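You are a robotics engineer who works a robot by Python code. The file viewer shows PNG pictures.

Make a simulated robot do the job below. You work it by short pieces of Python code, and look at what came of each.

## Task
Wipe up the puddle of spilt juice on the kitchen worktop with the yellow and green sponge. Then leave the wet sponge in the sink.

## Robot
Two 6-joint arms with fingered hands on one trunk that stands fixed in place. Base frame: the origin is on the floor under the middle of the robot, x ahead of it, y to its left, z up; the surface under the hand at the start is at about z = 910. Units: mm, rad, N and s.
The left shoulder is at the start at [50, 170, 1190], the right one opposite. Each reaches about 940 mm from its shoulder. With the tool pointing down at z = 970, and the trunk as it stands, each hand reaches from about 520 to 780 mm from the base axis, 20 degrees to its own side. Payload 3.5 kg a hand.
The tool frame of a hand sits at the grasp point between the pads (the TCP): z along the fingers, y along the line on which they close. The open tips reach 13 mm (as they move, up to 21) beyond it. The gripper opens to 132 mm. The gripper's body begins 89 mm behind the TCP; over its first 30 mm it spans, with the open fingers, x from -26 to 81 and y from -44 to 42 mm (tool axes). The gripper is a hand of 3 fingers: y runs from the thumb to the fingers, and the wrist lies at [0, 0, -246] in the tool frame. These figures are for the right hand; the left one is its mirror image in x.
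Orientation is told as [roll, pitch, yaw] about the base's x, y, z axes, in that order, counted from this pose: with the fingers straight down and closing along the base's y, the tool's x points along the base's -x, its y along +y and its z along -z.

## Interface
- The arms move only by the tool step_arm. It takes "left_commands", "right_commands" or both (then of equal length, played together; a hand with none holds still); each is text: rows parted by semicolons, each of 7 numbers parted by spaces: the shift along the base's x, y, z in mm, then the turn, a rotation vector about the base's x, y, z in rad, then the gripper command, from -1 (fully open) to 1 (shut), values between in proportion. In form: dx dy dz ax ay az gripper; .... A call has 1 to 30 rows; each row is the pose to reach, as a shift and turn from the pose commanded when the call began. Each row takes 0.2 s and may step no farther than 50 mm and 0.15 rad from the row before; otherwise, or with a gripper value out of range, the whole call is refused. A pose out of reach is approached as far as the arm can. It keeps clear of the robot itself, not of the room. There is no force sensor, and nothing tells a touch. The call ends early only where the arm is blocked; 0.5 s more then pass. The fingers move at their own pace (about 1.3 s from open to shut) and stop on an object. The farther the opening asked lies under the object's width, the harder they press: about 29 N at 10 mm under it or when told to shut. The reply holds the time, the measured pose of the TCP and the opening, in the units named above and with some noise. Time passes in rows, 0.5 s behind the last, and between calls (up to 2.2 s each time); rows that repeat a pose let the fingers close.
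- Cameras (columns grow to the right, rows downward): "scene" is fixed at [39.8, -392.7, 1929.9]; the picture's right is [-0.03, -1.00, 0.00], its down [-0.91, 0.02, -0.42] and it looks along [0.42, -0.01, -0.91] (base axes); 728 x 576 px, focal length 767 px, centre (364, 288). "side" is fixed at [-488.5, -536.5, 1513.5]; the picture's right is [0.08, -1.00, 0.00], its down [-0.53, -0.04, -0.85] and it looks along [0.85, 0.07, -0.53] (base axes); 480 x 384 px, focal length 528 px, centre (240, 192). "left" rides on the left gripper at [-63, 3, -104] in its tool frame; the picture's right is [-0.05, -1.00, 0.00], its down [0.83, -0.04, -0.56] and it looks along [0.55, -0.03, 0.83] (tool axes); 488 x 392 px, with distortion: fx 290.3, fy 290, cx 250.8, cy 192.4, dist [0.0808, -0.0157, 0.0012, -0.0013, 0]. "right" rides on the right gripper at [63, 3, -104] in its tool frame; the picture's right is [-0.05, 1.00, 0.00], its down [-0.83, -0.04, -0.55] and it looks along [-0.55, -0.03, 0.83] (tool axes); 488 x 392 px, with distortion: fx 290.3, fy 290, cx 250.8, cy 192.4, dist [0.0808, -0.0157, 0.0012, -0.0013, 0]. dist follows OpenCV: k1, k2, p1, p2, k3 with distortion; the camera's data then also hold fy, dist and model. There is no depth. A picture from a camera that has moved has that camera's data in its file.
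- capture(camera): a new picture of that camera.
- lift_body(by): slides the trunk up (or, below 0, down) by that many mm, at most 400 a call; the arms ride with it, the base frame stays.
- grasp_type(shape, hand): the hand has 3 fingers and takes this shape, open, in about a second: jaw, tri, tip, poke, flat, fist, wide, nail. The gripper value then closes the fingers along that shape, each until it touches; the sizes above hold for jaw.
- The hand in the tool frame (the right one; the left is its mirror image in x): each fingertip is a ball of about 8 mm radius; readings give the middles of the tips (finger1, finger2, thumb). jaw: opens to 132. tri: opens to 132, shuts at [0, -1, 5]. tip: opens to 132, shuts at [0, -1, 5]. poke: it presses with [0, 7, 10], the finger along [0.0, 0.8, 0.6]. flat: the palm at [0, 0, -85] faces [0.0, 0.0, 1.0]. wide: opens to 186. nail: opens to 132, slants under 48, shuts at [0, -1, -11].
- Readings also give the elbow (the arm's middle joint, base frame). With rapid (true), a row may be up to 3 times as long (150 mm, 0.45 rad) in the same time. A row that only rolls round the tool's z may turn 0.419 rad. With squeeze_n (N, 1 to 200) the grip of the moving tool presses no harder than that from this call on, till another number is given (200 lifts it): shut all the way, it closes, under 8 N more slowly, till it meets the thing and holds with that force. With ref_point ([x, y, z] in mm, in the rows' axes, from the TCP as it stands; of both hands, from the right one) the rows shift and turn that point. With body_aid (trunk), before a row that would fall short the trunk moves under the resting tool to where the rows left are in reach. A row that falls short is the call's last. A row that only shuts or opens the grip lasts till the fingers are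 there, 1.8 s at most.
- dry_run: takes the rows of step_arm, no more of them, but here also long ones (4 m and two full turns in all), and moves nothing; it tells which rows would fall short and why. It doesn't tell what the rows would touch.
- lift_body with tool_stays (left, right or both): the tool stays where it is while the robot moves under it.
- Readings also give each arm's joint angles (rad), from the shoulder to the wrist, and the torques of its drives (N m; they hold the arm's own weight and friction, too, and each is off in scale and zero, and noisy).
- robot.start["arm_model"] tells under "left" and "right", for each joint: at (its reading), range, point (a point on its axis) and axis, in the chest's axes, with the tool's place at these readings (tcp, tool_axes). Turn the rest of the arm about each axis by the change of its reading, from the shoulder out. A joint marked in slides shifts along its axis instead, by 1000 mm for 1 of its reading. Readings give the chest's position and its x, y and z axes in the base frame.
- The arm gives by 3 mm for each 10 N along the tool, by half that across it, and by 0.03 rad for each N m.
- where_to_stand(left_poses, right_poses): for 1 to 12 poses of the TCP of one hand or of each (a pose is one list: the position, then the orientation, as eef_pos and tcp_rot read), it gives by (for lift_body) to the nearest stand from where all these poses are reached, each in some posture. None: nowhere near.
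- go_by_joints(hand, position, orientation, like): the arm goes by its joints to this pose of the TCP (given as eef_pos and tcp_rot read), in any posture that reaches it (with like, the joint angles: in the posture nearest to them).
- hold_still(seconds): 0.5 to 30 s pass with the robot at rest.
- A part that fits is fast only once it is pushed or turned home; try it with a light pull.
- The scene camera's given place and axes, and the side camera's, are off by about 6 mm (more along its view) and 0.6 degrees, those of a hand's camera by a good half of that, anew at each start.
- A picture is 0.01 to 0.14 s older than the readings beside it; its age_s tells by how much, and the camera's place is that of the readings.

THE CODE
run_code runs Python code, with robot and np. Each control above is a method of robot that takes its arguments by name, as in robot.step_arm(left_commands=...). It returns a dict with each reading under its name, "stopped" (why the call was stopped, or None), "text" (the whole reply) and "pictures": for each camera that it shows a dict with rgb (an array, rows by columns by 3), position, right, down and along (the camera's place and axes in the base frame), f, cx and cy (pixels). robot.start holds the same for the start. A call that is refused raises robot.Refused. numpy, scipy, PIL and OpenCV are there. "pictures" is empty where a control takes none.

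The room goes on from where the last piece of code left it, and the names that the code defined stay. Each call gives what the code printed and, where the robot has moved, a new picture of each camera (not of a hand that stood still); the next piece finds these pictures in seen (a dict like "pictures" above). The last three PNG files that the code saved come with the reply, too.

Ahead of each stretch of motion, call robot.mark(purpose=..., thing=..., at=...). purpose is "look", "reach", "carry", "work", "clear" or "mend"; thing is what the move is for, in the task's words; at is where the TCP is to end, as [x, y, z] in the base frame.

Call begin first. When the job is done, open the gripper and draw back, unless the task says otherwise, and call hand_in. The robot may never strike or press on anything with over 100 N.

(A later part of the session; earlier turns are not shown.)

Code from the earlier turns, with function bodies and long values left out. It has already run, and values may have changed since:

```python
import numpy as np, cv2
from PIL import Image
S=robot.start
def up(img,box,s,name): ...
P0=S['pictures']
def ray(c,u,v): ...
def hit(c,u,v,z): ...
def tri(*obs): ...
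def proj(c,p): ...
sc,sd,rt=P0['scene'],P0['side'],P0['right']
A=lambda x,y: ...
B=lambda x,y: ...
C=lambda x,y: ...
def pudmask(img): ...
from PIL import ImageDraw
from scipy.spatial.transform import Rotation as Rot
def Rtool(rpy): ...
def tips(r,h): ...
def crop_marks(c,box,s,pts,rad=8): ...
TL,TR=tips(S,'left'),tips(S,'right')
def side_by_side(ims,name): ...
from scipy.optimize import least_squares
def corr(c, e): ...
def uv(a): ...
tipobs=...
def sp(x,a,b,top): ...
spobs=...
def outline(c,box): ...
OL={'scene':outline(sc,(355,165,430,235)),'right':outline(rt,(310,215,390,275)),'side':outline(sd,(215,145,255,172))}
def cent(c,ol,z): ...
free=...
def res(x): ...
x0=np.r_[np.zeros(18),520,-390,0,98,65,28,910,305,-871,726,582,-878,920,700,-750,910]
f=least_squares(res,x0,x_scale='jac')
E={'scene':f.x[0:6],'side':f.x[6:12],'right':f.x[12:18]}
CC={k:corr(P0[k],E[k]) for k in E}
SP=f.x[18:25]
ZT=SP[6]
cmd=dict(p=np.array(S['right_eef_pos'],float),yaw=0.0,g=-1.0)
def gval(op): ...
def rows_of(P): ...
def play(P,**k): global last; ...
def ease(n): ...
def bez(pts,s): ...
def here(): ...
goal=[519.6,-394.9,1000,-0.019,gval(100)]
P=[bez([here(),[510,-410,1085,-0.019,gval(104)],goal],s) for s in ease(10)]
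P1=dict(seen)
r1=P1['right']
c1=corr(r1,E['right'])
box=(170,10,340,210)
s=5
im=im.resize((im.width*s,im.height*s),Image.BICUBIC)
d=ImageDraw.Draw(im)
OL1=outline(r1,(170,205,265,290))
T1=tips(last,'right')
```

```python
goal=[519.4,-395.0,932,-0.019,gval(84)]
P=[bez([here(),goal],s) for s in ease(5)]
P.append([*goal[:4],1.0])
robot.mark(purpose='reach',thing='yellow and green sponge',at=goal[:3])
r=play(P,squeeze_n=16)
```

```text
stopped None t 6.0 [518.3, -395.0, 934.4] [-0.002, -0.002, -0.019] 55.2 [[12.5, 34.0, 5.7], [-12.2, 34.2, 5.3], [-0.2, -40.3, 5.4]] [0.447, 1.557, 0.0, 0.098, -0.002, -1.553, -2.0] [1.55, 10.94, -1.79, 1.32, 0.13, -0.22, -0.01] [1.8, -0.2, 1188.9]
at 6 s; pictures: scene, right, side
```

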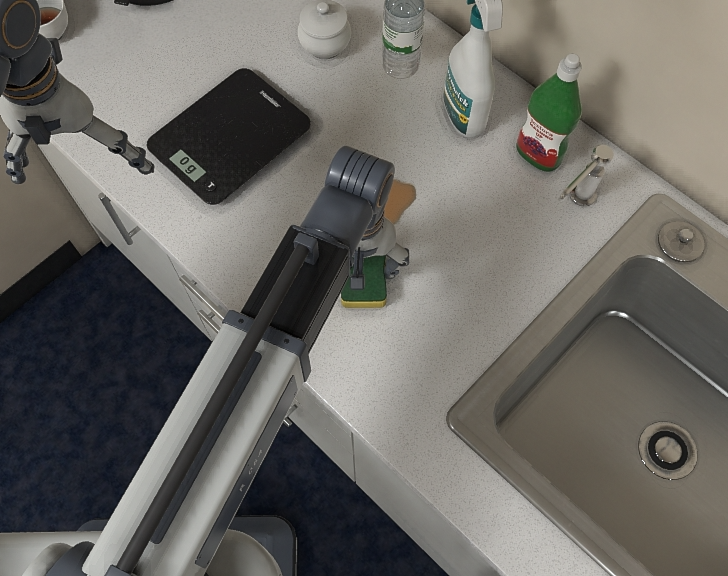

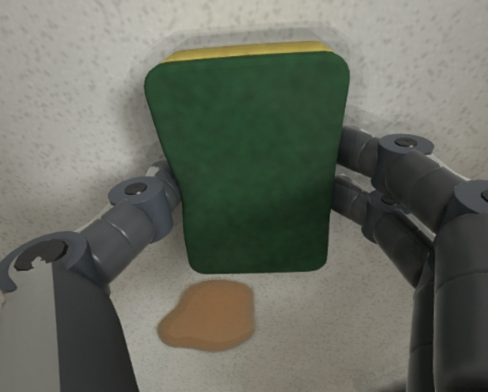

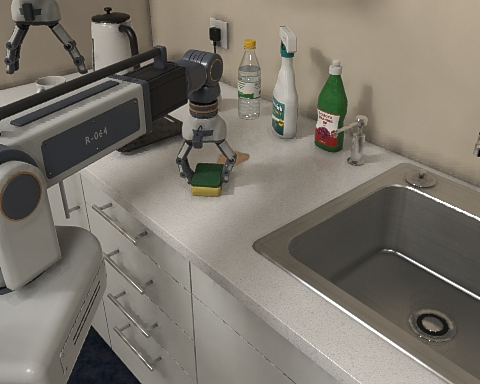

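```python
P2=dict(seen); c2=corr(P2['right'],E['right'])
box=(130,20,370,290);s=4
im=Image.fromarray(c2['rgb']).crop(box); im=im.resize((im.width*s,im.height*s),Image.BICUBIC); d=ImageDraw.Draw(im)
for top in (0,1):
    q=[(proj(c2,sp(SP,a,b,top))+.5-box[:2])*s for a,b in [(1,1),(1,-1),(-1,-1),(-1,1),(1,1)]]
    d.line([tuple(p) for p in q],fill='red' if top else 'blue')
im.save('a.png')
up(P2['side']['rgb'],(160,130,270,210),8,'b.png')
OL2=outline(P2['right'],(150,275,265,360)); p=np.array([hit(c2,u,v,ZT) for u,v in OL2]); print(cent(c2,OL2,ZT),p.min(0),p.max(0))
cs,cd=corr(P1['scene'],E['scene']),corr(P1['side'],E['side'])
print('spray head',tri((cs,487,10),(cd,288,36)),'spray body',tri((cs,470,85),(cd,285,105)))
print(robot.dry_run(right_commands=rows_of([[648,-362,945,-0.019,1],[648,-362,929,-0.019,1],[648,-500,929,-0.019,1]]))['text'])
side_by_side([crop_marks(cs,(420,0,620,220),4,[]),crop_marks(cd,(230,20,380,175),5,[])],'c.png')
```

```text
[ 651.639 -438.446] [ 608.652 -478.51   912.546] [ 691.637 -405.729  912.546]
spray head (array([ 777.1, -563.3, 1175.4]), [1.8, 1.8]) spray body (array([ 807.7, -565.8,  989. ]), [0.8, 0.8])
every row is in reach
right fingertips at the last pose, as now bent (base frame): [[635.0, -466.0, 925.0], [659.0, -466.0, 925.0], [646.0, -540.0, 926.0]]
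at 6 s; pictures: scene, side, a.png, b.png, c.png
```

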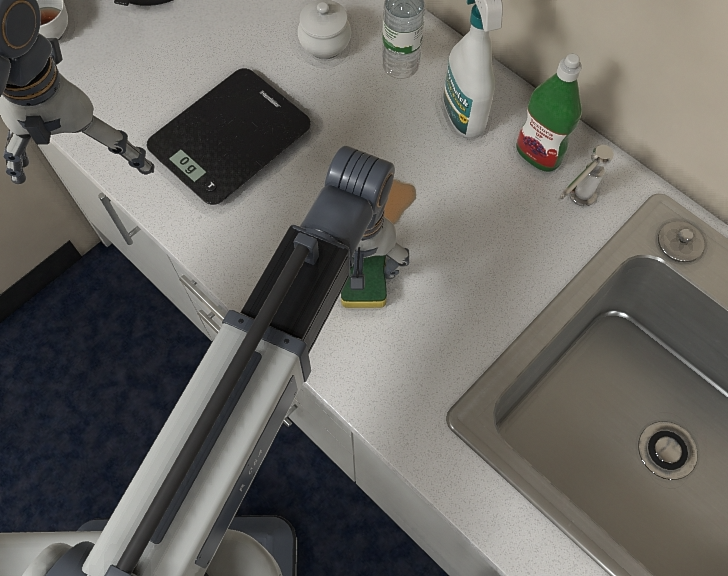

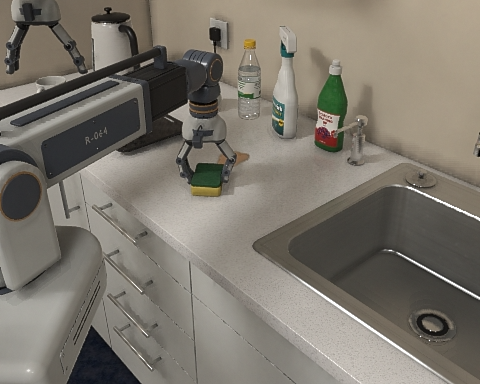

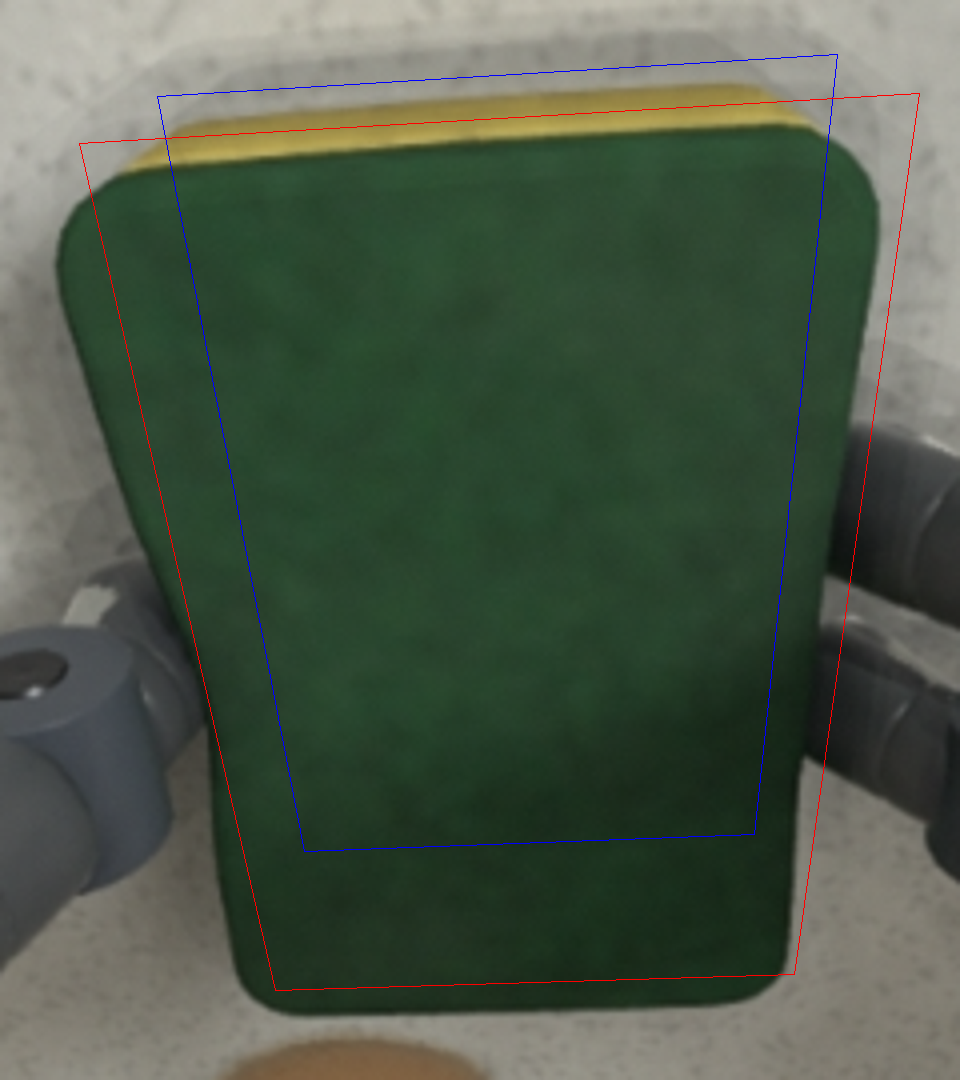

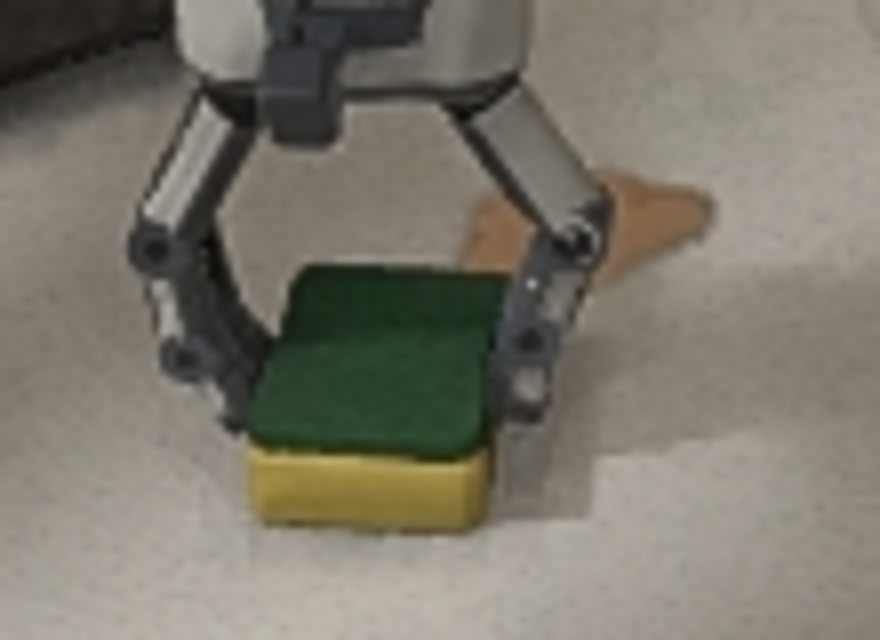

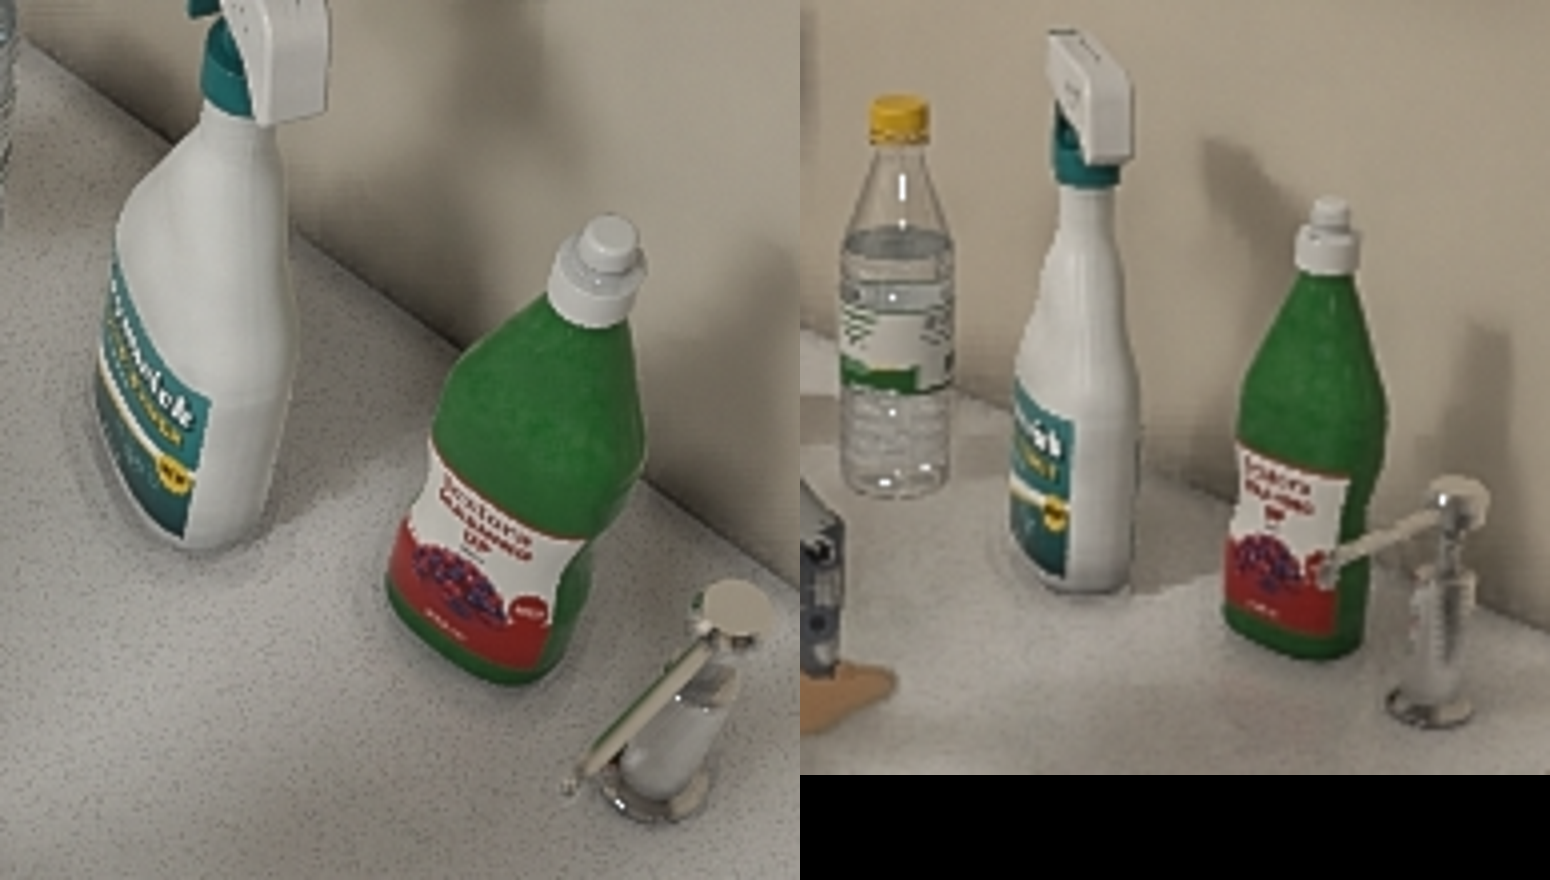

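```python
Y=-0.019
goal=[649,-360,928.5,Y,1]
P=[bez([here(),[525,-388,965,Y,1],[635,-352,965,Y,1],goal],s) for s in ease(8)]
print(np.array(P).round(1))
robot.mark(purpose='carry',thing='yellow and green sponge',at=goal[:3])
r=play(P)
goal=[649,-503,928.5,Y,1]
P=[bez([here(),goal],s) for s in ease(14)]
robot.mark(purpose='work',thing='puddle of spilt juice',at=goal[:3])
r=play(P)
```

```text
[[ 520.5 -394.1  935.6   -0.     1. ]
 [ 527.9 -390.3  944.4   -0.     1. ]
 [ 548.5 -382.4  953.    -0.     1. ]
 [ 581.  -371.9  956.3   -0.     1. ]
 [ 614.5 -363.   952.    -0.     1. ]
 [ 637.3 -359.1  942.2   -0.     1. ]
 [ 647.  -359.3  932.5   -0.     1. ]
 [ 649.  -360.   928.5   -0.     1. ]]
stopped None t 8.1 [646.3, -357.0, 932.5] [-0.002, 0.0, -0.019] 43.3 [[12.0, 15.3, 6.0], [-12.6, 15.3, 6.2], [0.7, -50.9, 4.3]] [0.304, 1.555, 0.0, 0.204, -0.002, -1.552, -1.855] [1.6, 11.83, -1.85, 1.74, -0.06, 0.19, -0.06] [1.8, 0.1, 1188.9]
stopped None t 11.4 [648.2, -502.5, 932.2] [-0.002, -0.002, -0.019] 20.1 [[12.1, 1.0, 5.3], [-12.3, 0.3, 5.2], [0.7, -36.2, 4.0]] [0.506, 1.555, 0.0, 0.262, -0.002, -1.552, -2.059] [2.0, 12.24, -1.7, 1.72, -0.22, 0.0, -0.04] [1.8, -0.0, 1188.9]
at 11 s; pictures: scene, right, side
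```

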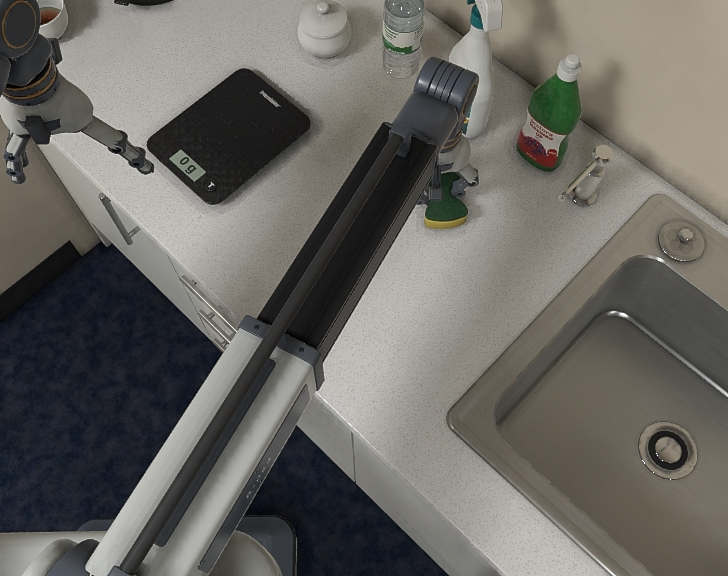

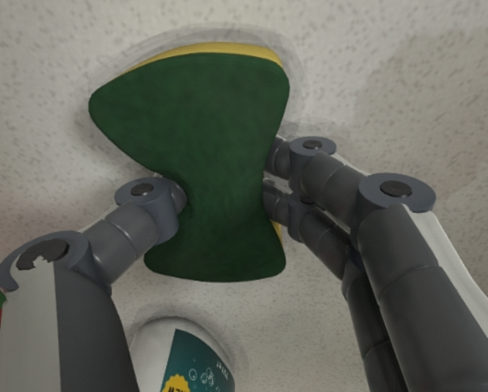

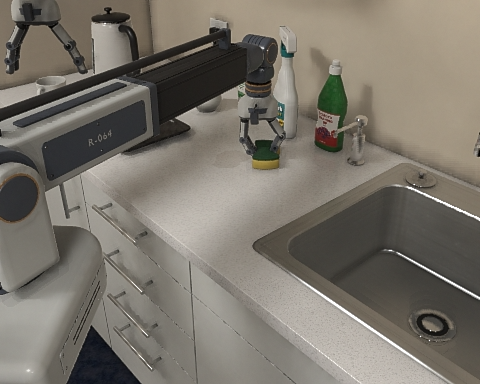

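```python
P3=dict(seen)
def avg(cam,n=8):
    ims=[]
    for i in range(n):
        c=robot.capture(camera=cam)['pictures'][cam]; ims.append(c['rgb'].astype(float))
    c=dict(c); c['rgb']=np.mean(ims,0).round().astype(np.uint8); return c
sd3=avg('side'); rt3=avg('right',4)
def cropim(img,box,s):
    im=Image.fromarray(img).crop(box); return im.resize((im.width*s,im.height*s),Image.BICUBIC)
def chroma(img,g=8):
    f=cv2.GaussianBlur(img.astype(np.float32),(0,0),0.8); v=(f[...,0]-f[...,2])/(f.sum(2)/3+1); m=np.median(v)
    o=np.clip(128+(v-m)*255*g,0,255).astype(np.uint8); return np.dstack([o]*3)
side_by_side([cropim(sd3['rgb'],(185,120,305,200),6),cropim(chroma(sd3['rgb'][120:200,185:305]),(0,0,120,80),6)],'a.png')
side_by_side([cropim(rt3['rgb'],(0,0,488,392),2)],'b.png')
side_by_side([cropim(P3['scene']['rgb'],(330,140,510,270),5)],'c.png')
```

```text
at 11 s; pictures: a.png, b.png, c.png
```

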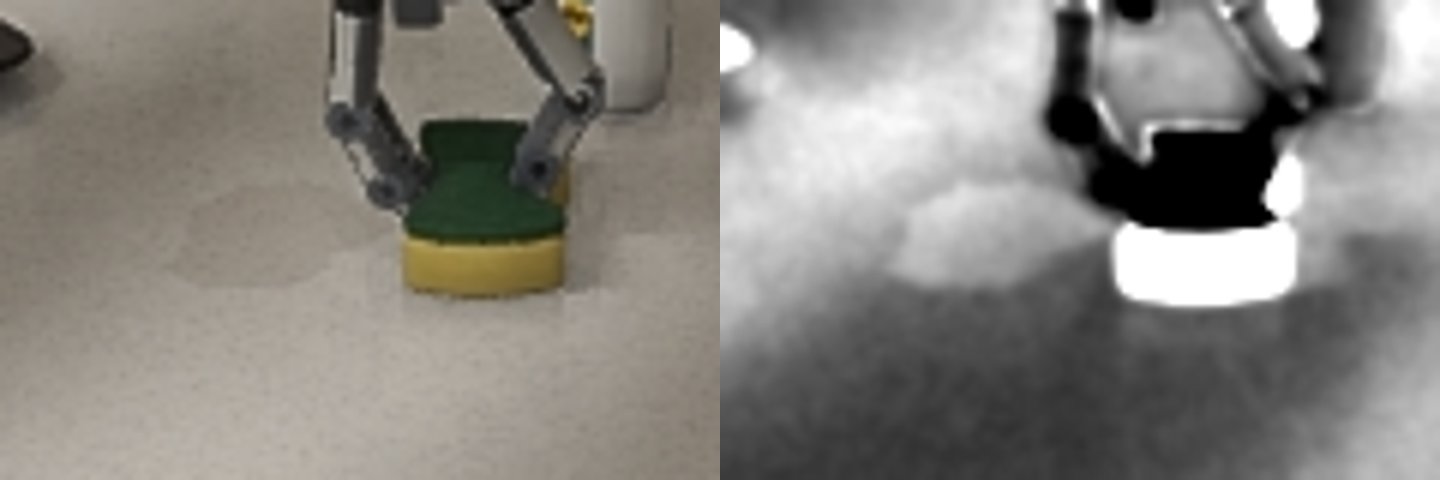

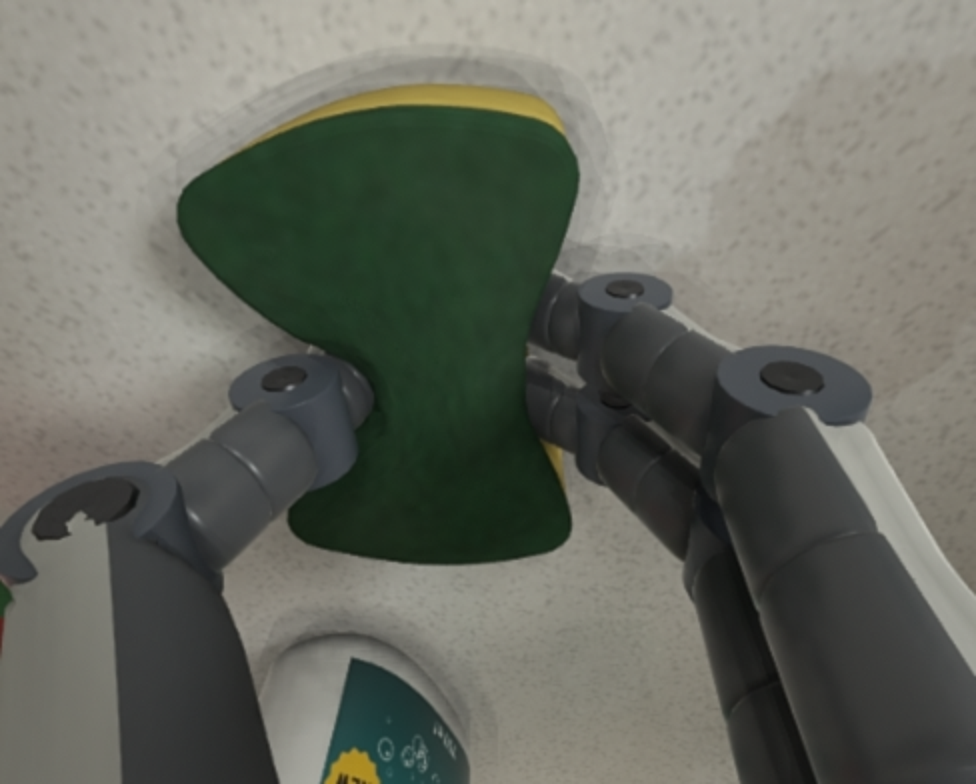

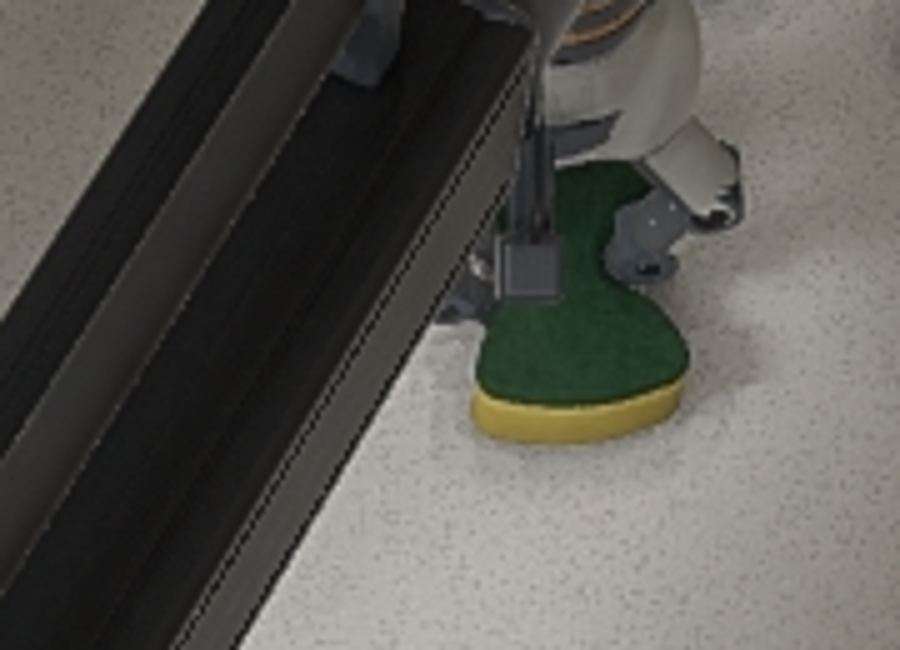

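```python
G=gval(48)
goal=[649,-368,928.0,Y,G]
P=[bez([here(),goal],s) for s in ease(14)]
for i,q in enumerate(P): q[4]=gval(min(48,30+6*i))
robot.mark(purpose='work',thing='puddle of spilt juice',at=goal[:3])
r=play(P)
sd4=avg('side'); rt4=avg('right',4); sc4=avg('scene',4)
side_by_side([cropim(sd4['rgb'],(185,120,305,200),6),cropim(chroma(sd4['rgb'][120:200,185:305]),(0,0,120,80),6)],'a.png')
side_by_side([cropim(rt4['rgb'],(0,0,488,392),2)],'b.png')
side_by_side([cropim(sc4['rgb'],(330,140,510,270),4),cropim(chroma(sc4['rgb'][140:270,330:510]),(0,0,180,130),4)],'c.png')
```

```text
stopped None t 14.6 [647.8, -369.4, 931.5] [-0.002, -0.002, -0.019] 43.3 [[12.3, 32.0, 6.4], [-12.1, 32.0, 6.1], [-0.2, -30.8, 5.0]] [0.321, 1.553, 0.0, 0.208, -0.002, -1.55, -1.873] [0.07, 11.18, -1.09, 0.21, 0.51, -0.21, 0.06] [1.9, -0.2, 1188.9]
at 15 s; pictures: scene, right, side, a.png, b.png, c.png
```

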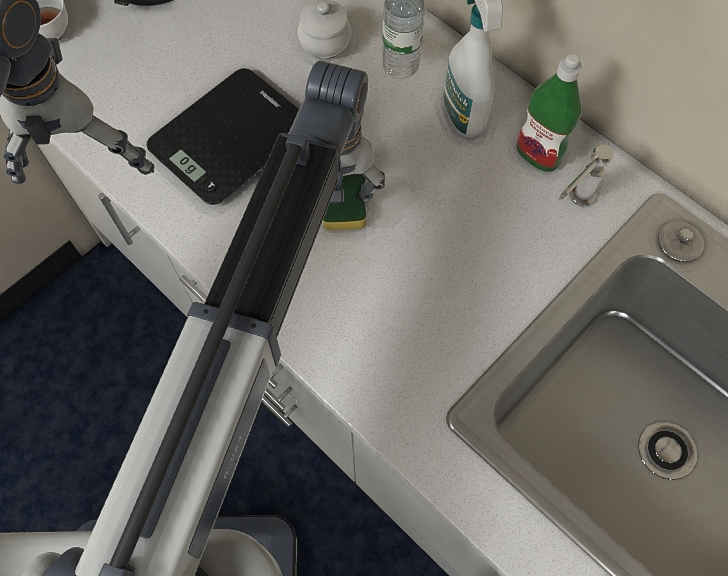

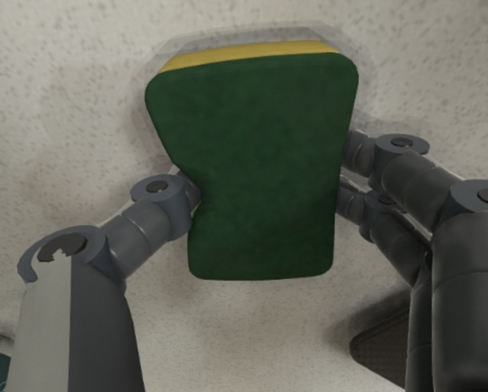

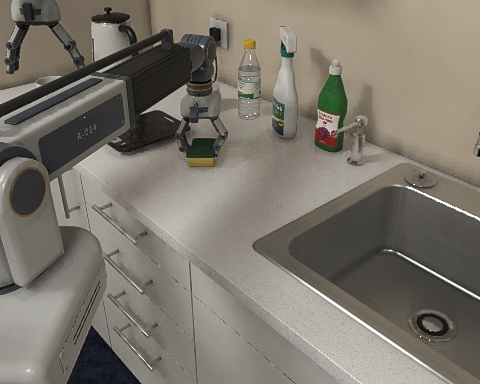

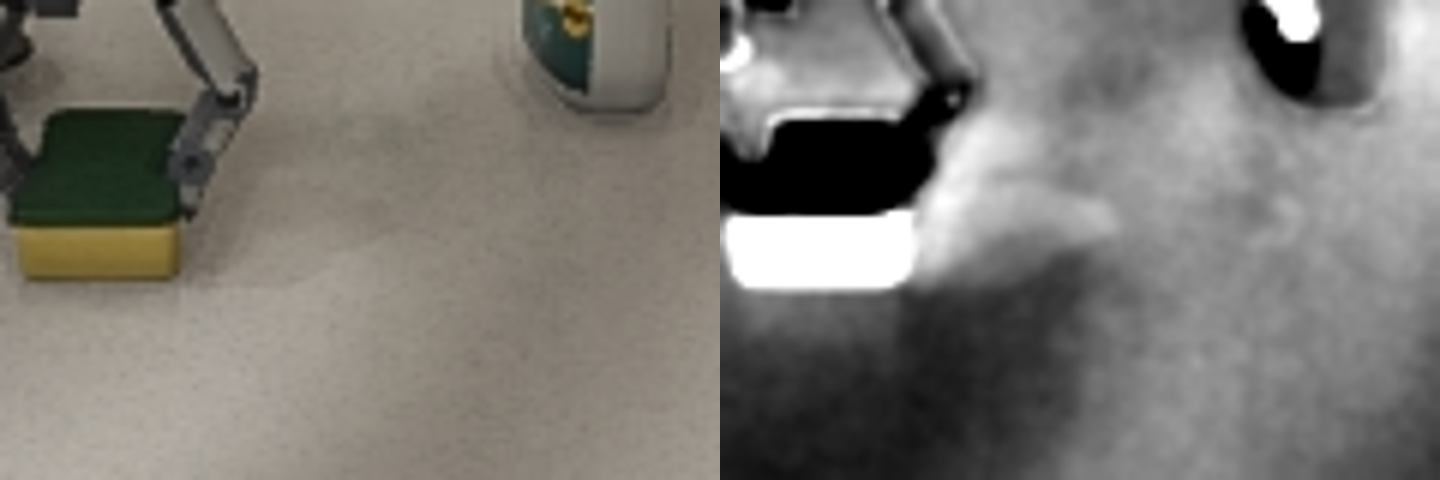

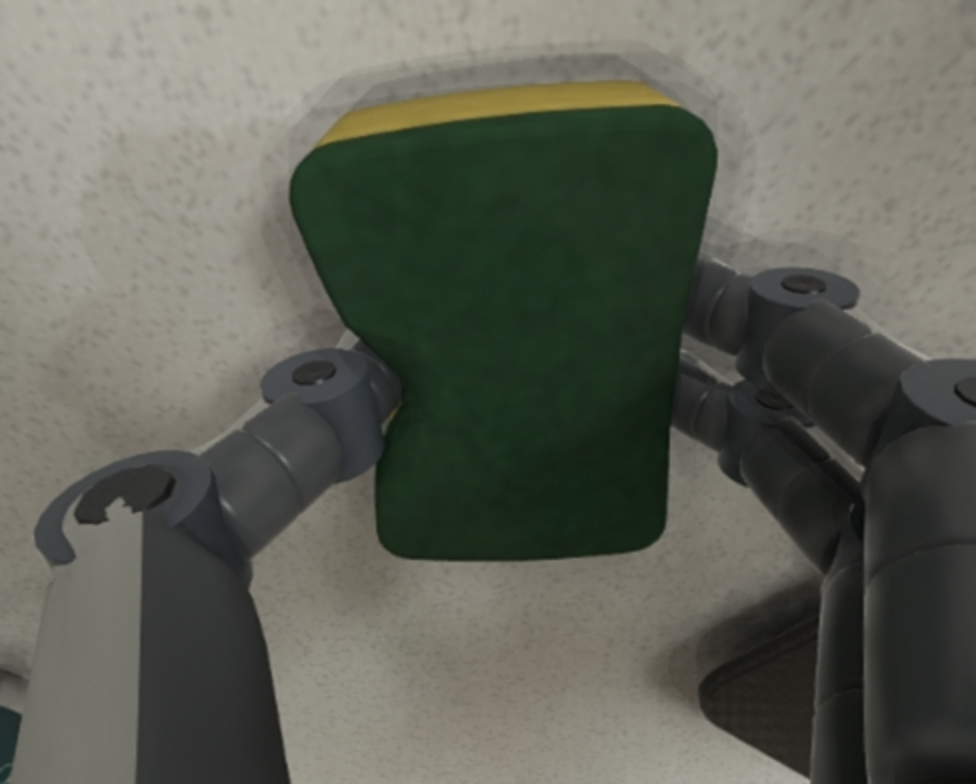

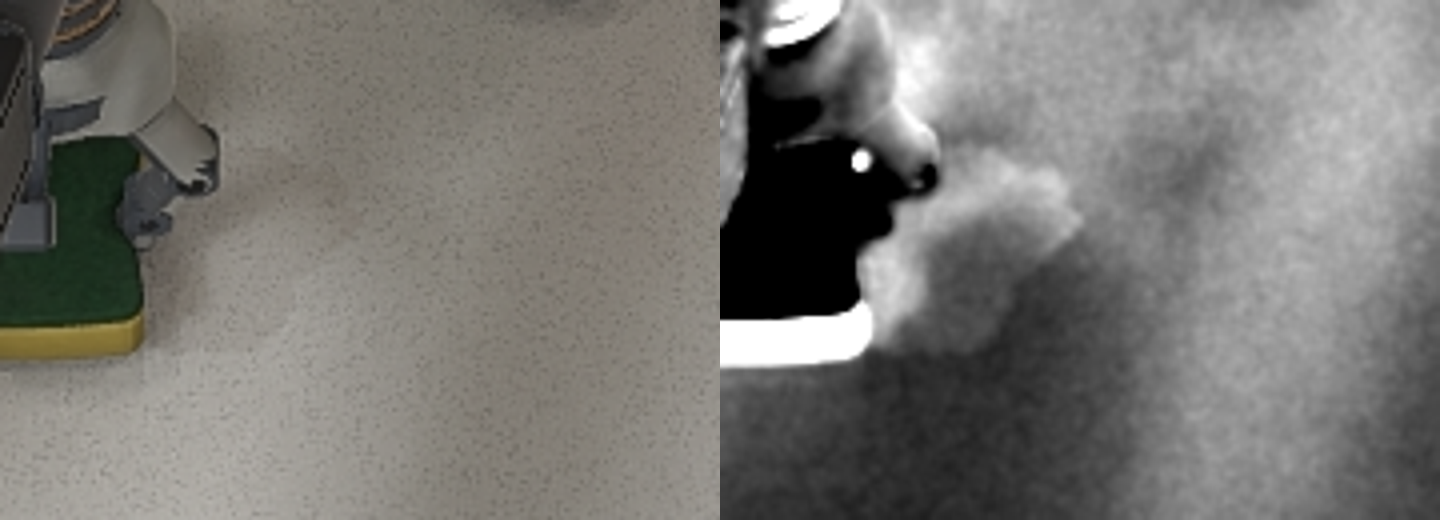

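```python
goal=[649,-520,926.5,Y,G]
P=[bez([here(),goal],s) for s in ease(16)]
for i,q in enumerate(P): q[2]=926.5
robot.mark(purpose='work',thing='puddle of spilt juice',at=goal[:3])
r=play(P)
sd5=avg('side'); rt5=avg('right',4); sc5=avg('scene',4)
def pair(c,box,s): return [cropim(c['rgb'],box,s),cropim(chroma(c['rgb'][box[1]:box[3],box[0]:box[2]]),(0,0,box[2]-box[0],box[3]-box[1]),s)]
side_by_side(pair(sd5,(185,120,305,200),6),'a.png')
side_by_side(pair(rt5,(244,0,488,260),3)+pair(rt3,(244,0,488,260),3)[:1],'b.png')
side_by_side(pair(sd3,(185,120,305,200),6),'c.png')
```

```text
stopped None t 18.3 [648.0, -518.0, 929.5] [0.001, -0.003, -0.017] 44.5 [[11.7, 34.1, 6.3], [-12.1, 34.3, 6.2], [-0.2, -30.8, 5.0]] [0.527, 1.553, 0.0, 0.271, 0.002, -1.552, -2.082] [2.32, 12.46, -1.49, 2.06, -0.38, 0.15, 0.0] [1.8, -0.0, 1188.9]
at 18 s; pictures: scene, right, side, a.png, c.png
```

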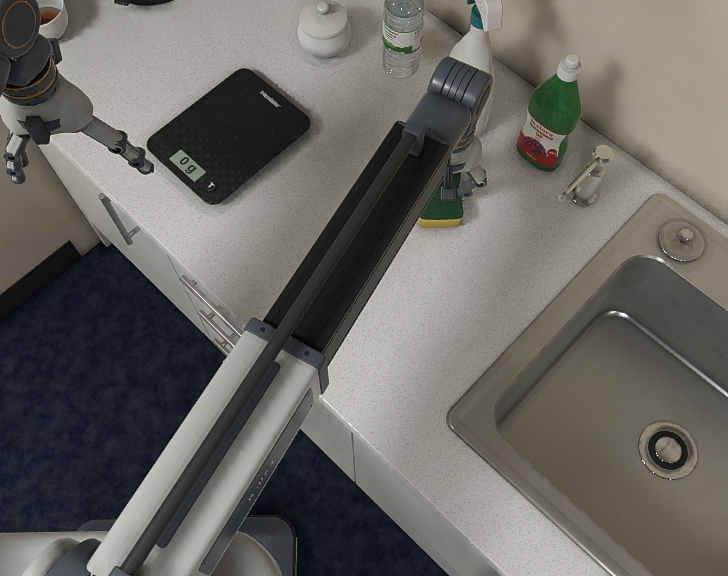

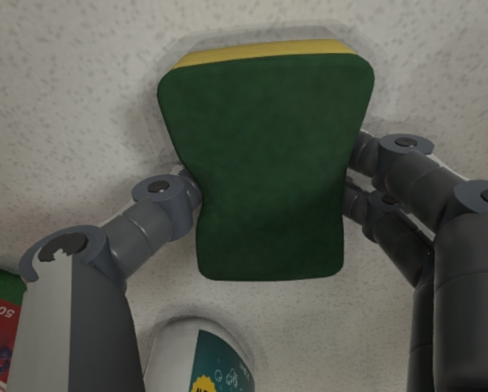

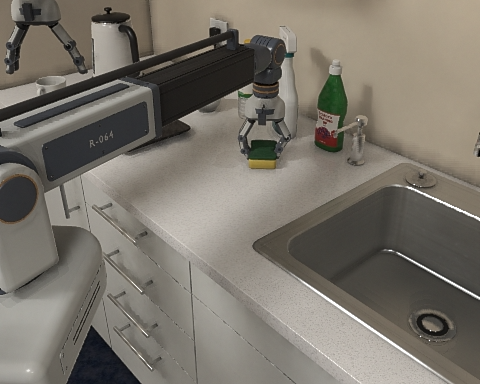

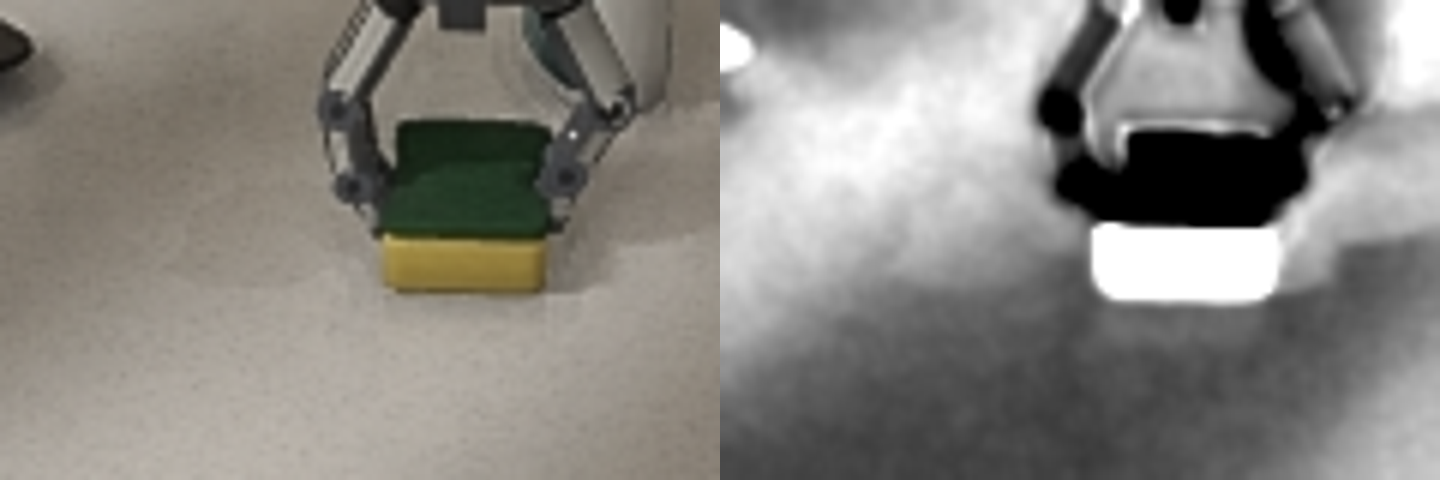

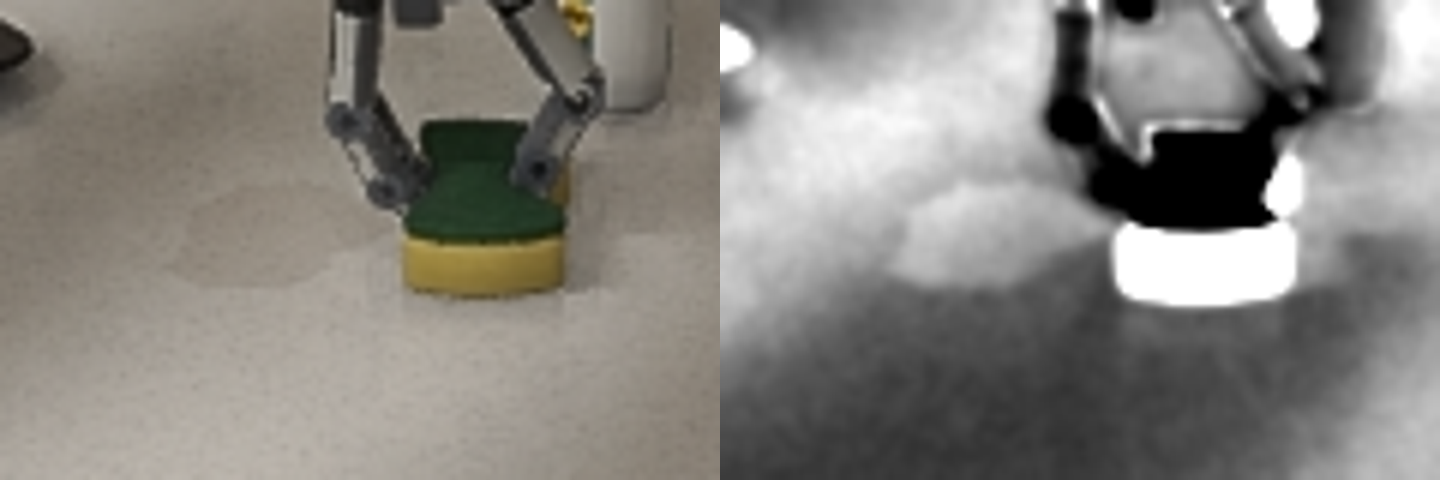

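```python
pud=np.array([hit(CC['right'],u,v,ZT) for u,v in OL['right']])
def contrast(c):
    f=c['rgb'].astype(float); out=[]
    # near edge of the former puddle in the side picture
    for u in range(219,240):
        o=OL['side']; vs=o[o[:,0]==u][:,1]
        if len(vs)==0: continue
        v=int(vs.max()) if u>225 else 167
        out.append(f[v-3:v-1,u].mean(0)/f[v+2:v+4,u].mean(0))
    return np.mean(out,0)
for n,c in (('start',sd),('1',sd3),('2',sd4),('3',sd5)): print(n,contrast(c))
def stretch(c,box,s):
    f=c['rgb'][box[1]:box[3],box[0]:box[2],2].astype(np.float32); f=cv2.GaussianBlur(f,(0,0),0.7); m=np.median(f)
    return cropim(np.dstack([np.clip(128+(f-m)*6,0,255).astype(np.uint8)]*3),(0,0,box[2]-box[0],box[3]-box[1]),s)
side_by_side([stretch(c,(195,135,275,185),6) for c in (sd3,sd4,sd5)],'a.png')
side_by_side([cropim(c['rgb'],(300,0,488,200),4) for c in (rt3,rt5)],'b.png')
```

```text
start [1.018 0.805 0.706]
1 [0.927 0.914 0.898]
2 [0.902 0.89  0.873]
3 [0.933 0.927 0.917]
at 18 s; pictures: a.png, b.png
```

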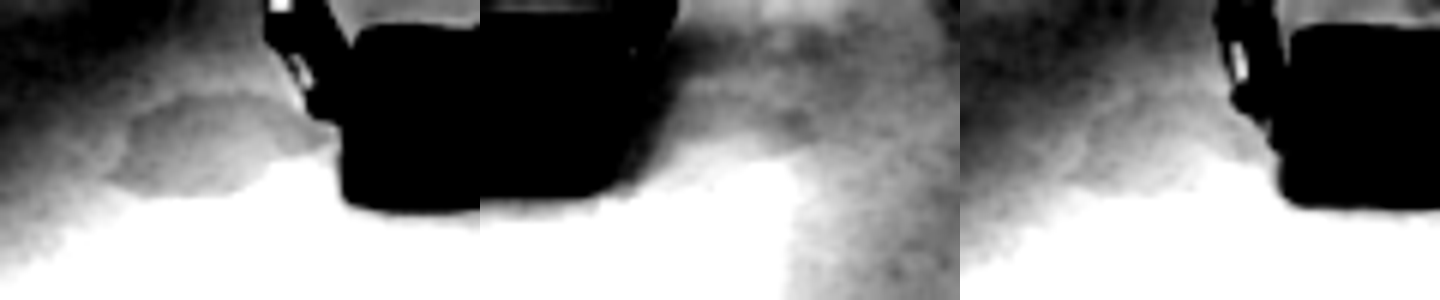

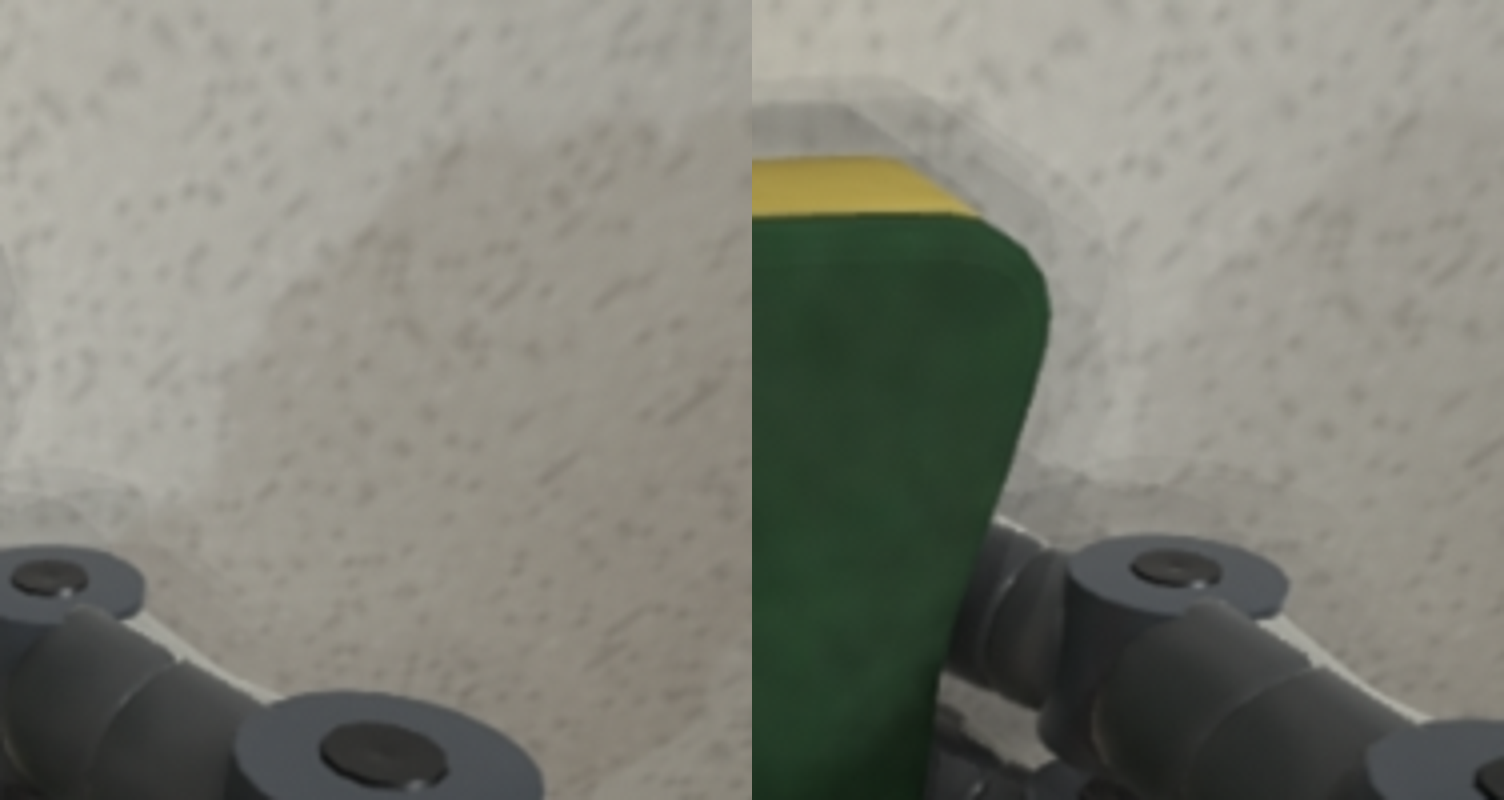

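```python
a=here(); m=[649,-378,926.5,Y,G]; goal=[649,-518,926.5,Y,G]
P=[bez([a,m],s) for s in ease(14)]+[bez([m,goal],s) for s in ease(14)]
robot.mark(purpose='work',thing='puddle of spilt juice',at=goal[:3])
r=play(P)
sd6=avg('side'); rt6=avg('right',4); sc6=avg('scene',4)
side_by_side(pair(sd6,(185,120,305,200),6),'a2.png')
side_by_side([cropim(c['rgb'],(340,0,488,200),3) for c in (rt3,rt5,rt6)],'b2.png')
side_by_side([stretch(c,(195,135,275,185),6) for c in (sd3,sd5,sd6)],'c2.png')
```

```text
stopped None t 24.2 [646.8, -515.7, 930.0] [0.001, -0.003, -0.016] 44.5 [[11.7, 34.1, 6.3], [-12.1, 34.3, 6.2], [-0.2, -30.8, 5.0]] [0.525, 1.553, 0.0, 0.271, 0.002, -1.552, -2.079] [2.59, 12.93, -1.75, 2.21, -0.34, 0.12, -0.08] [1.7, -0.0, 1188.9]
at 24 s; pictures: scene, side, a2.png, b2.png, c2.png
```

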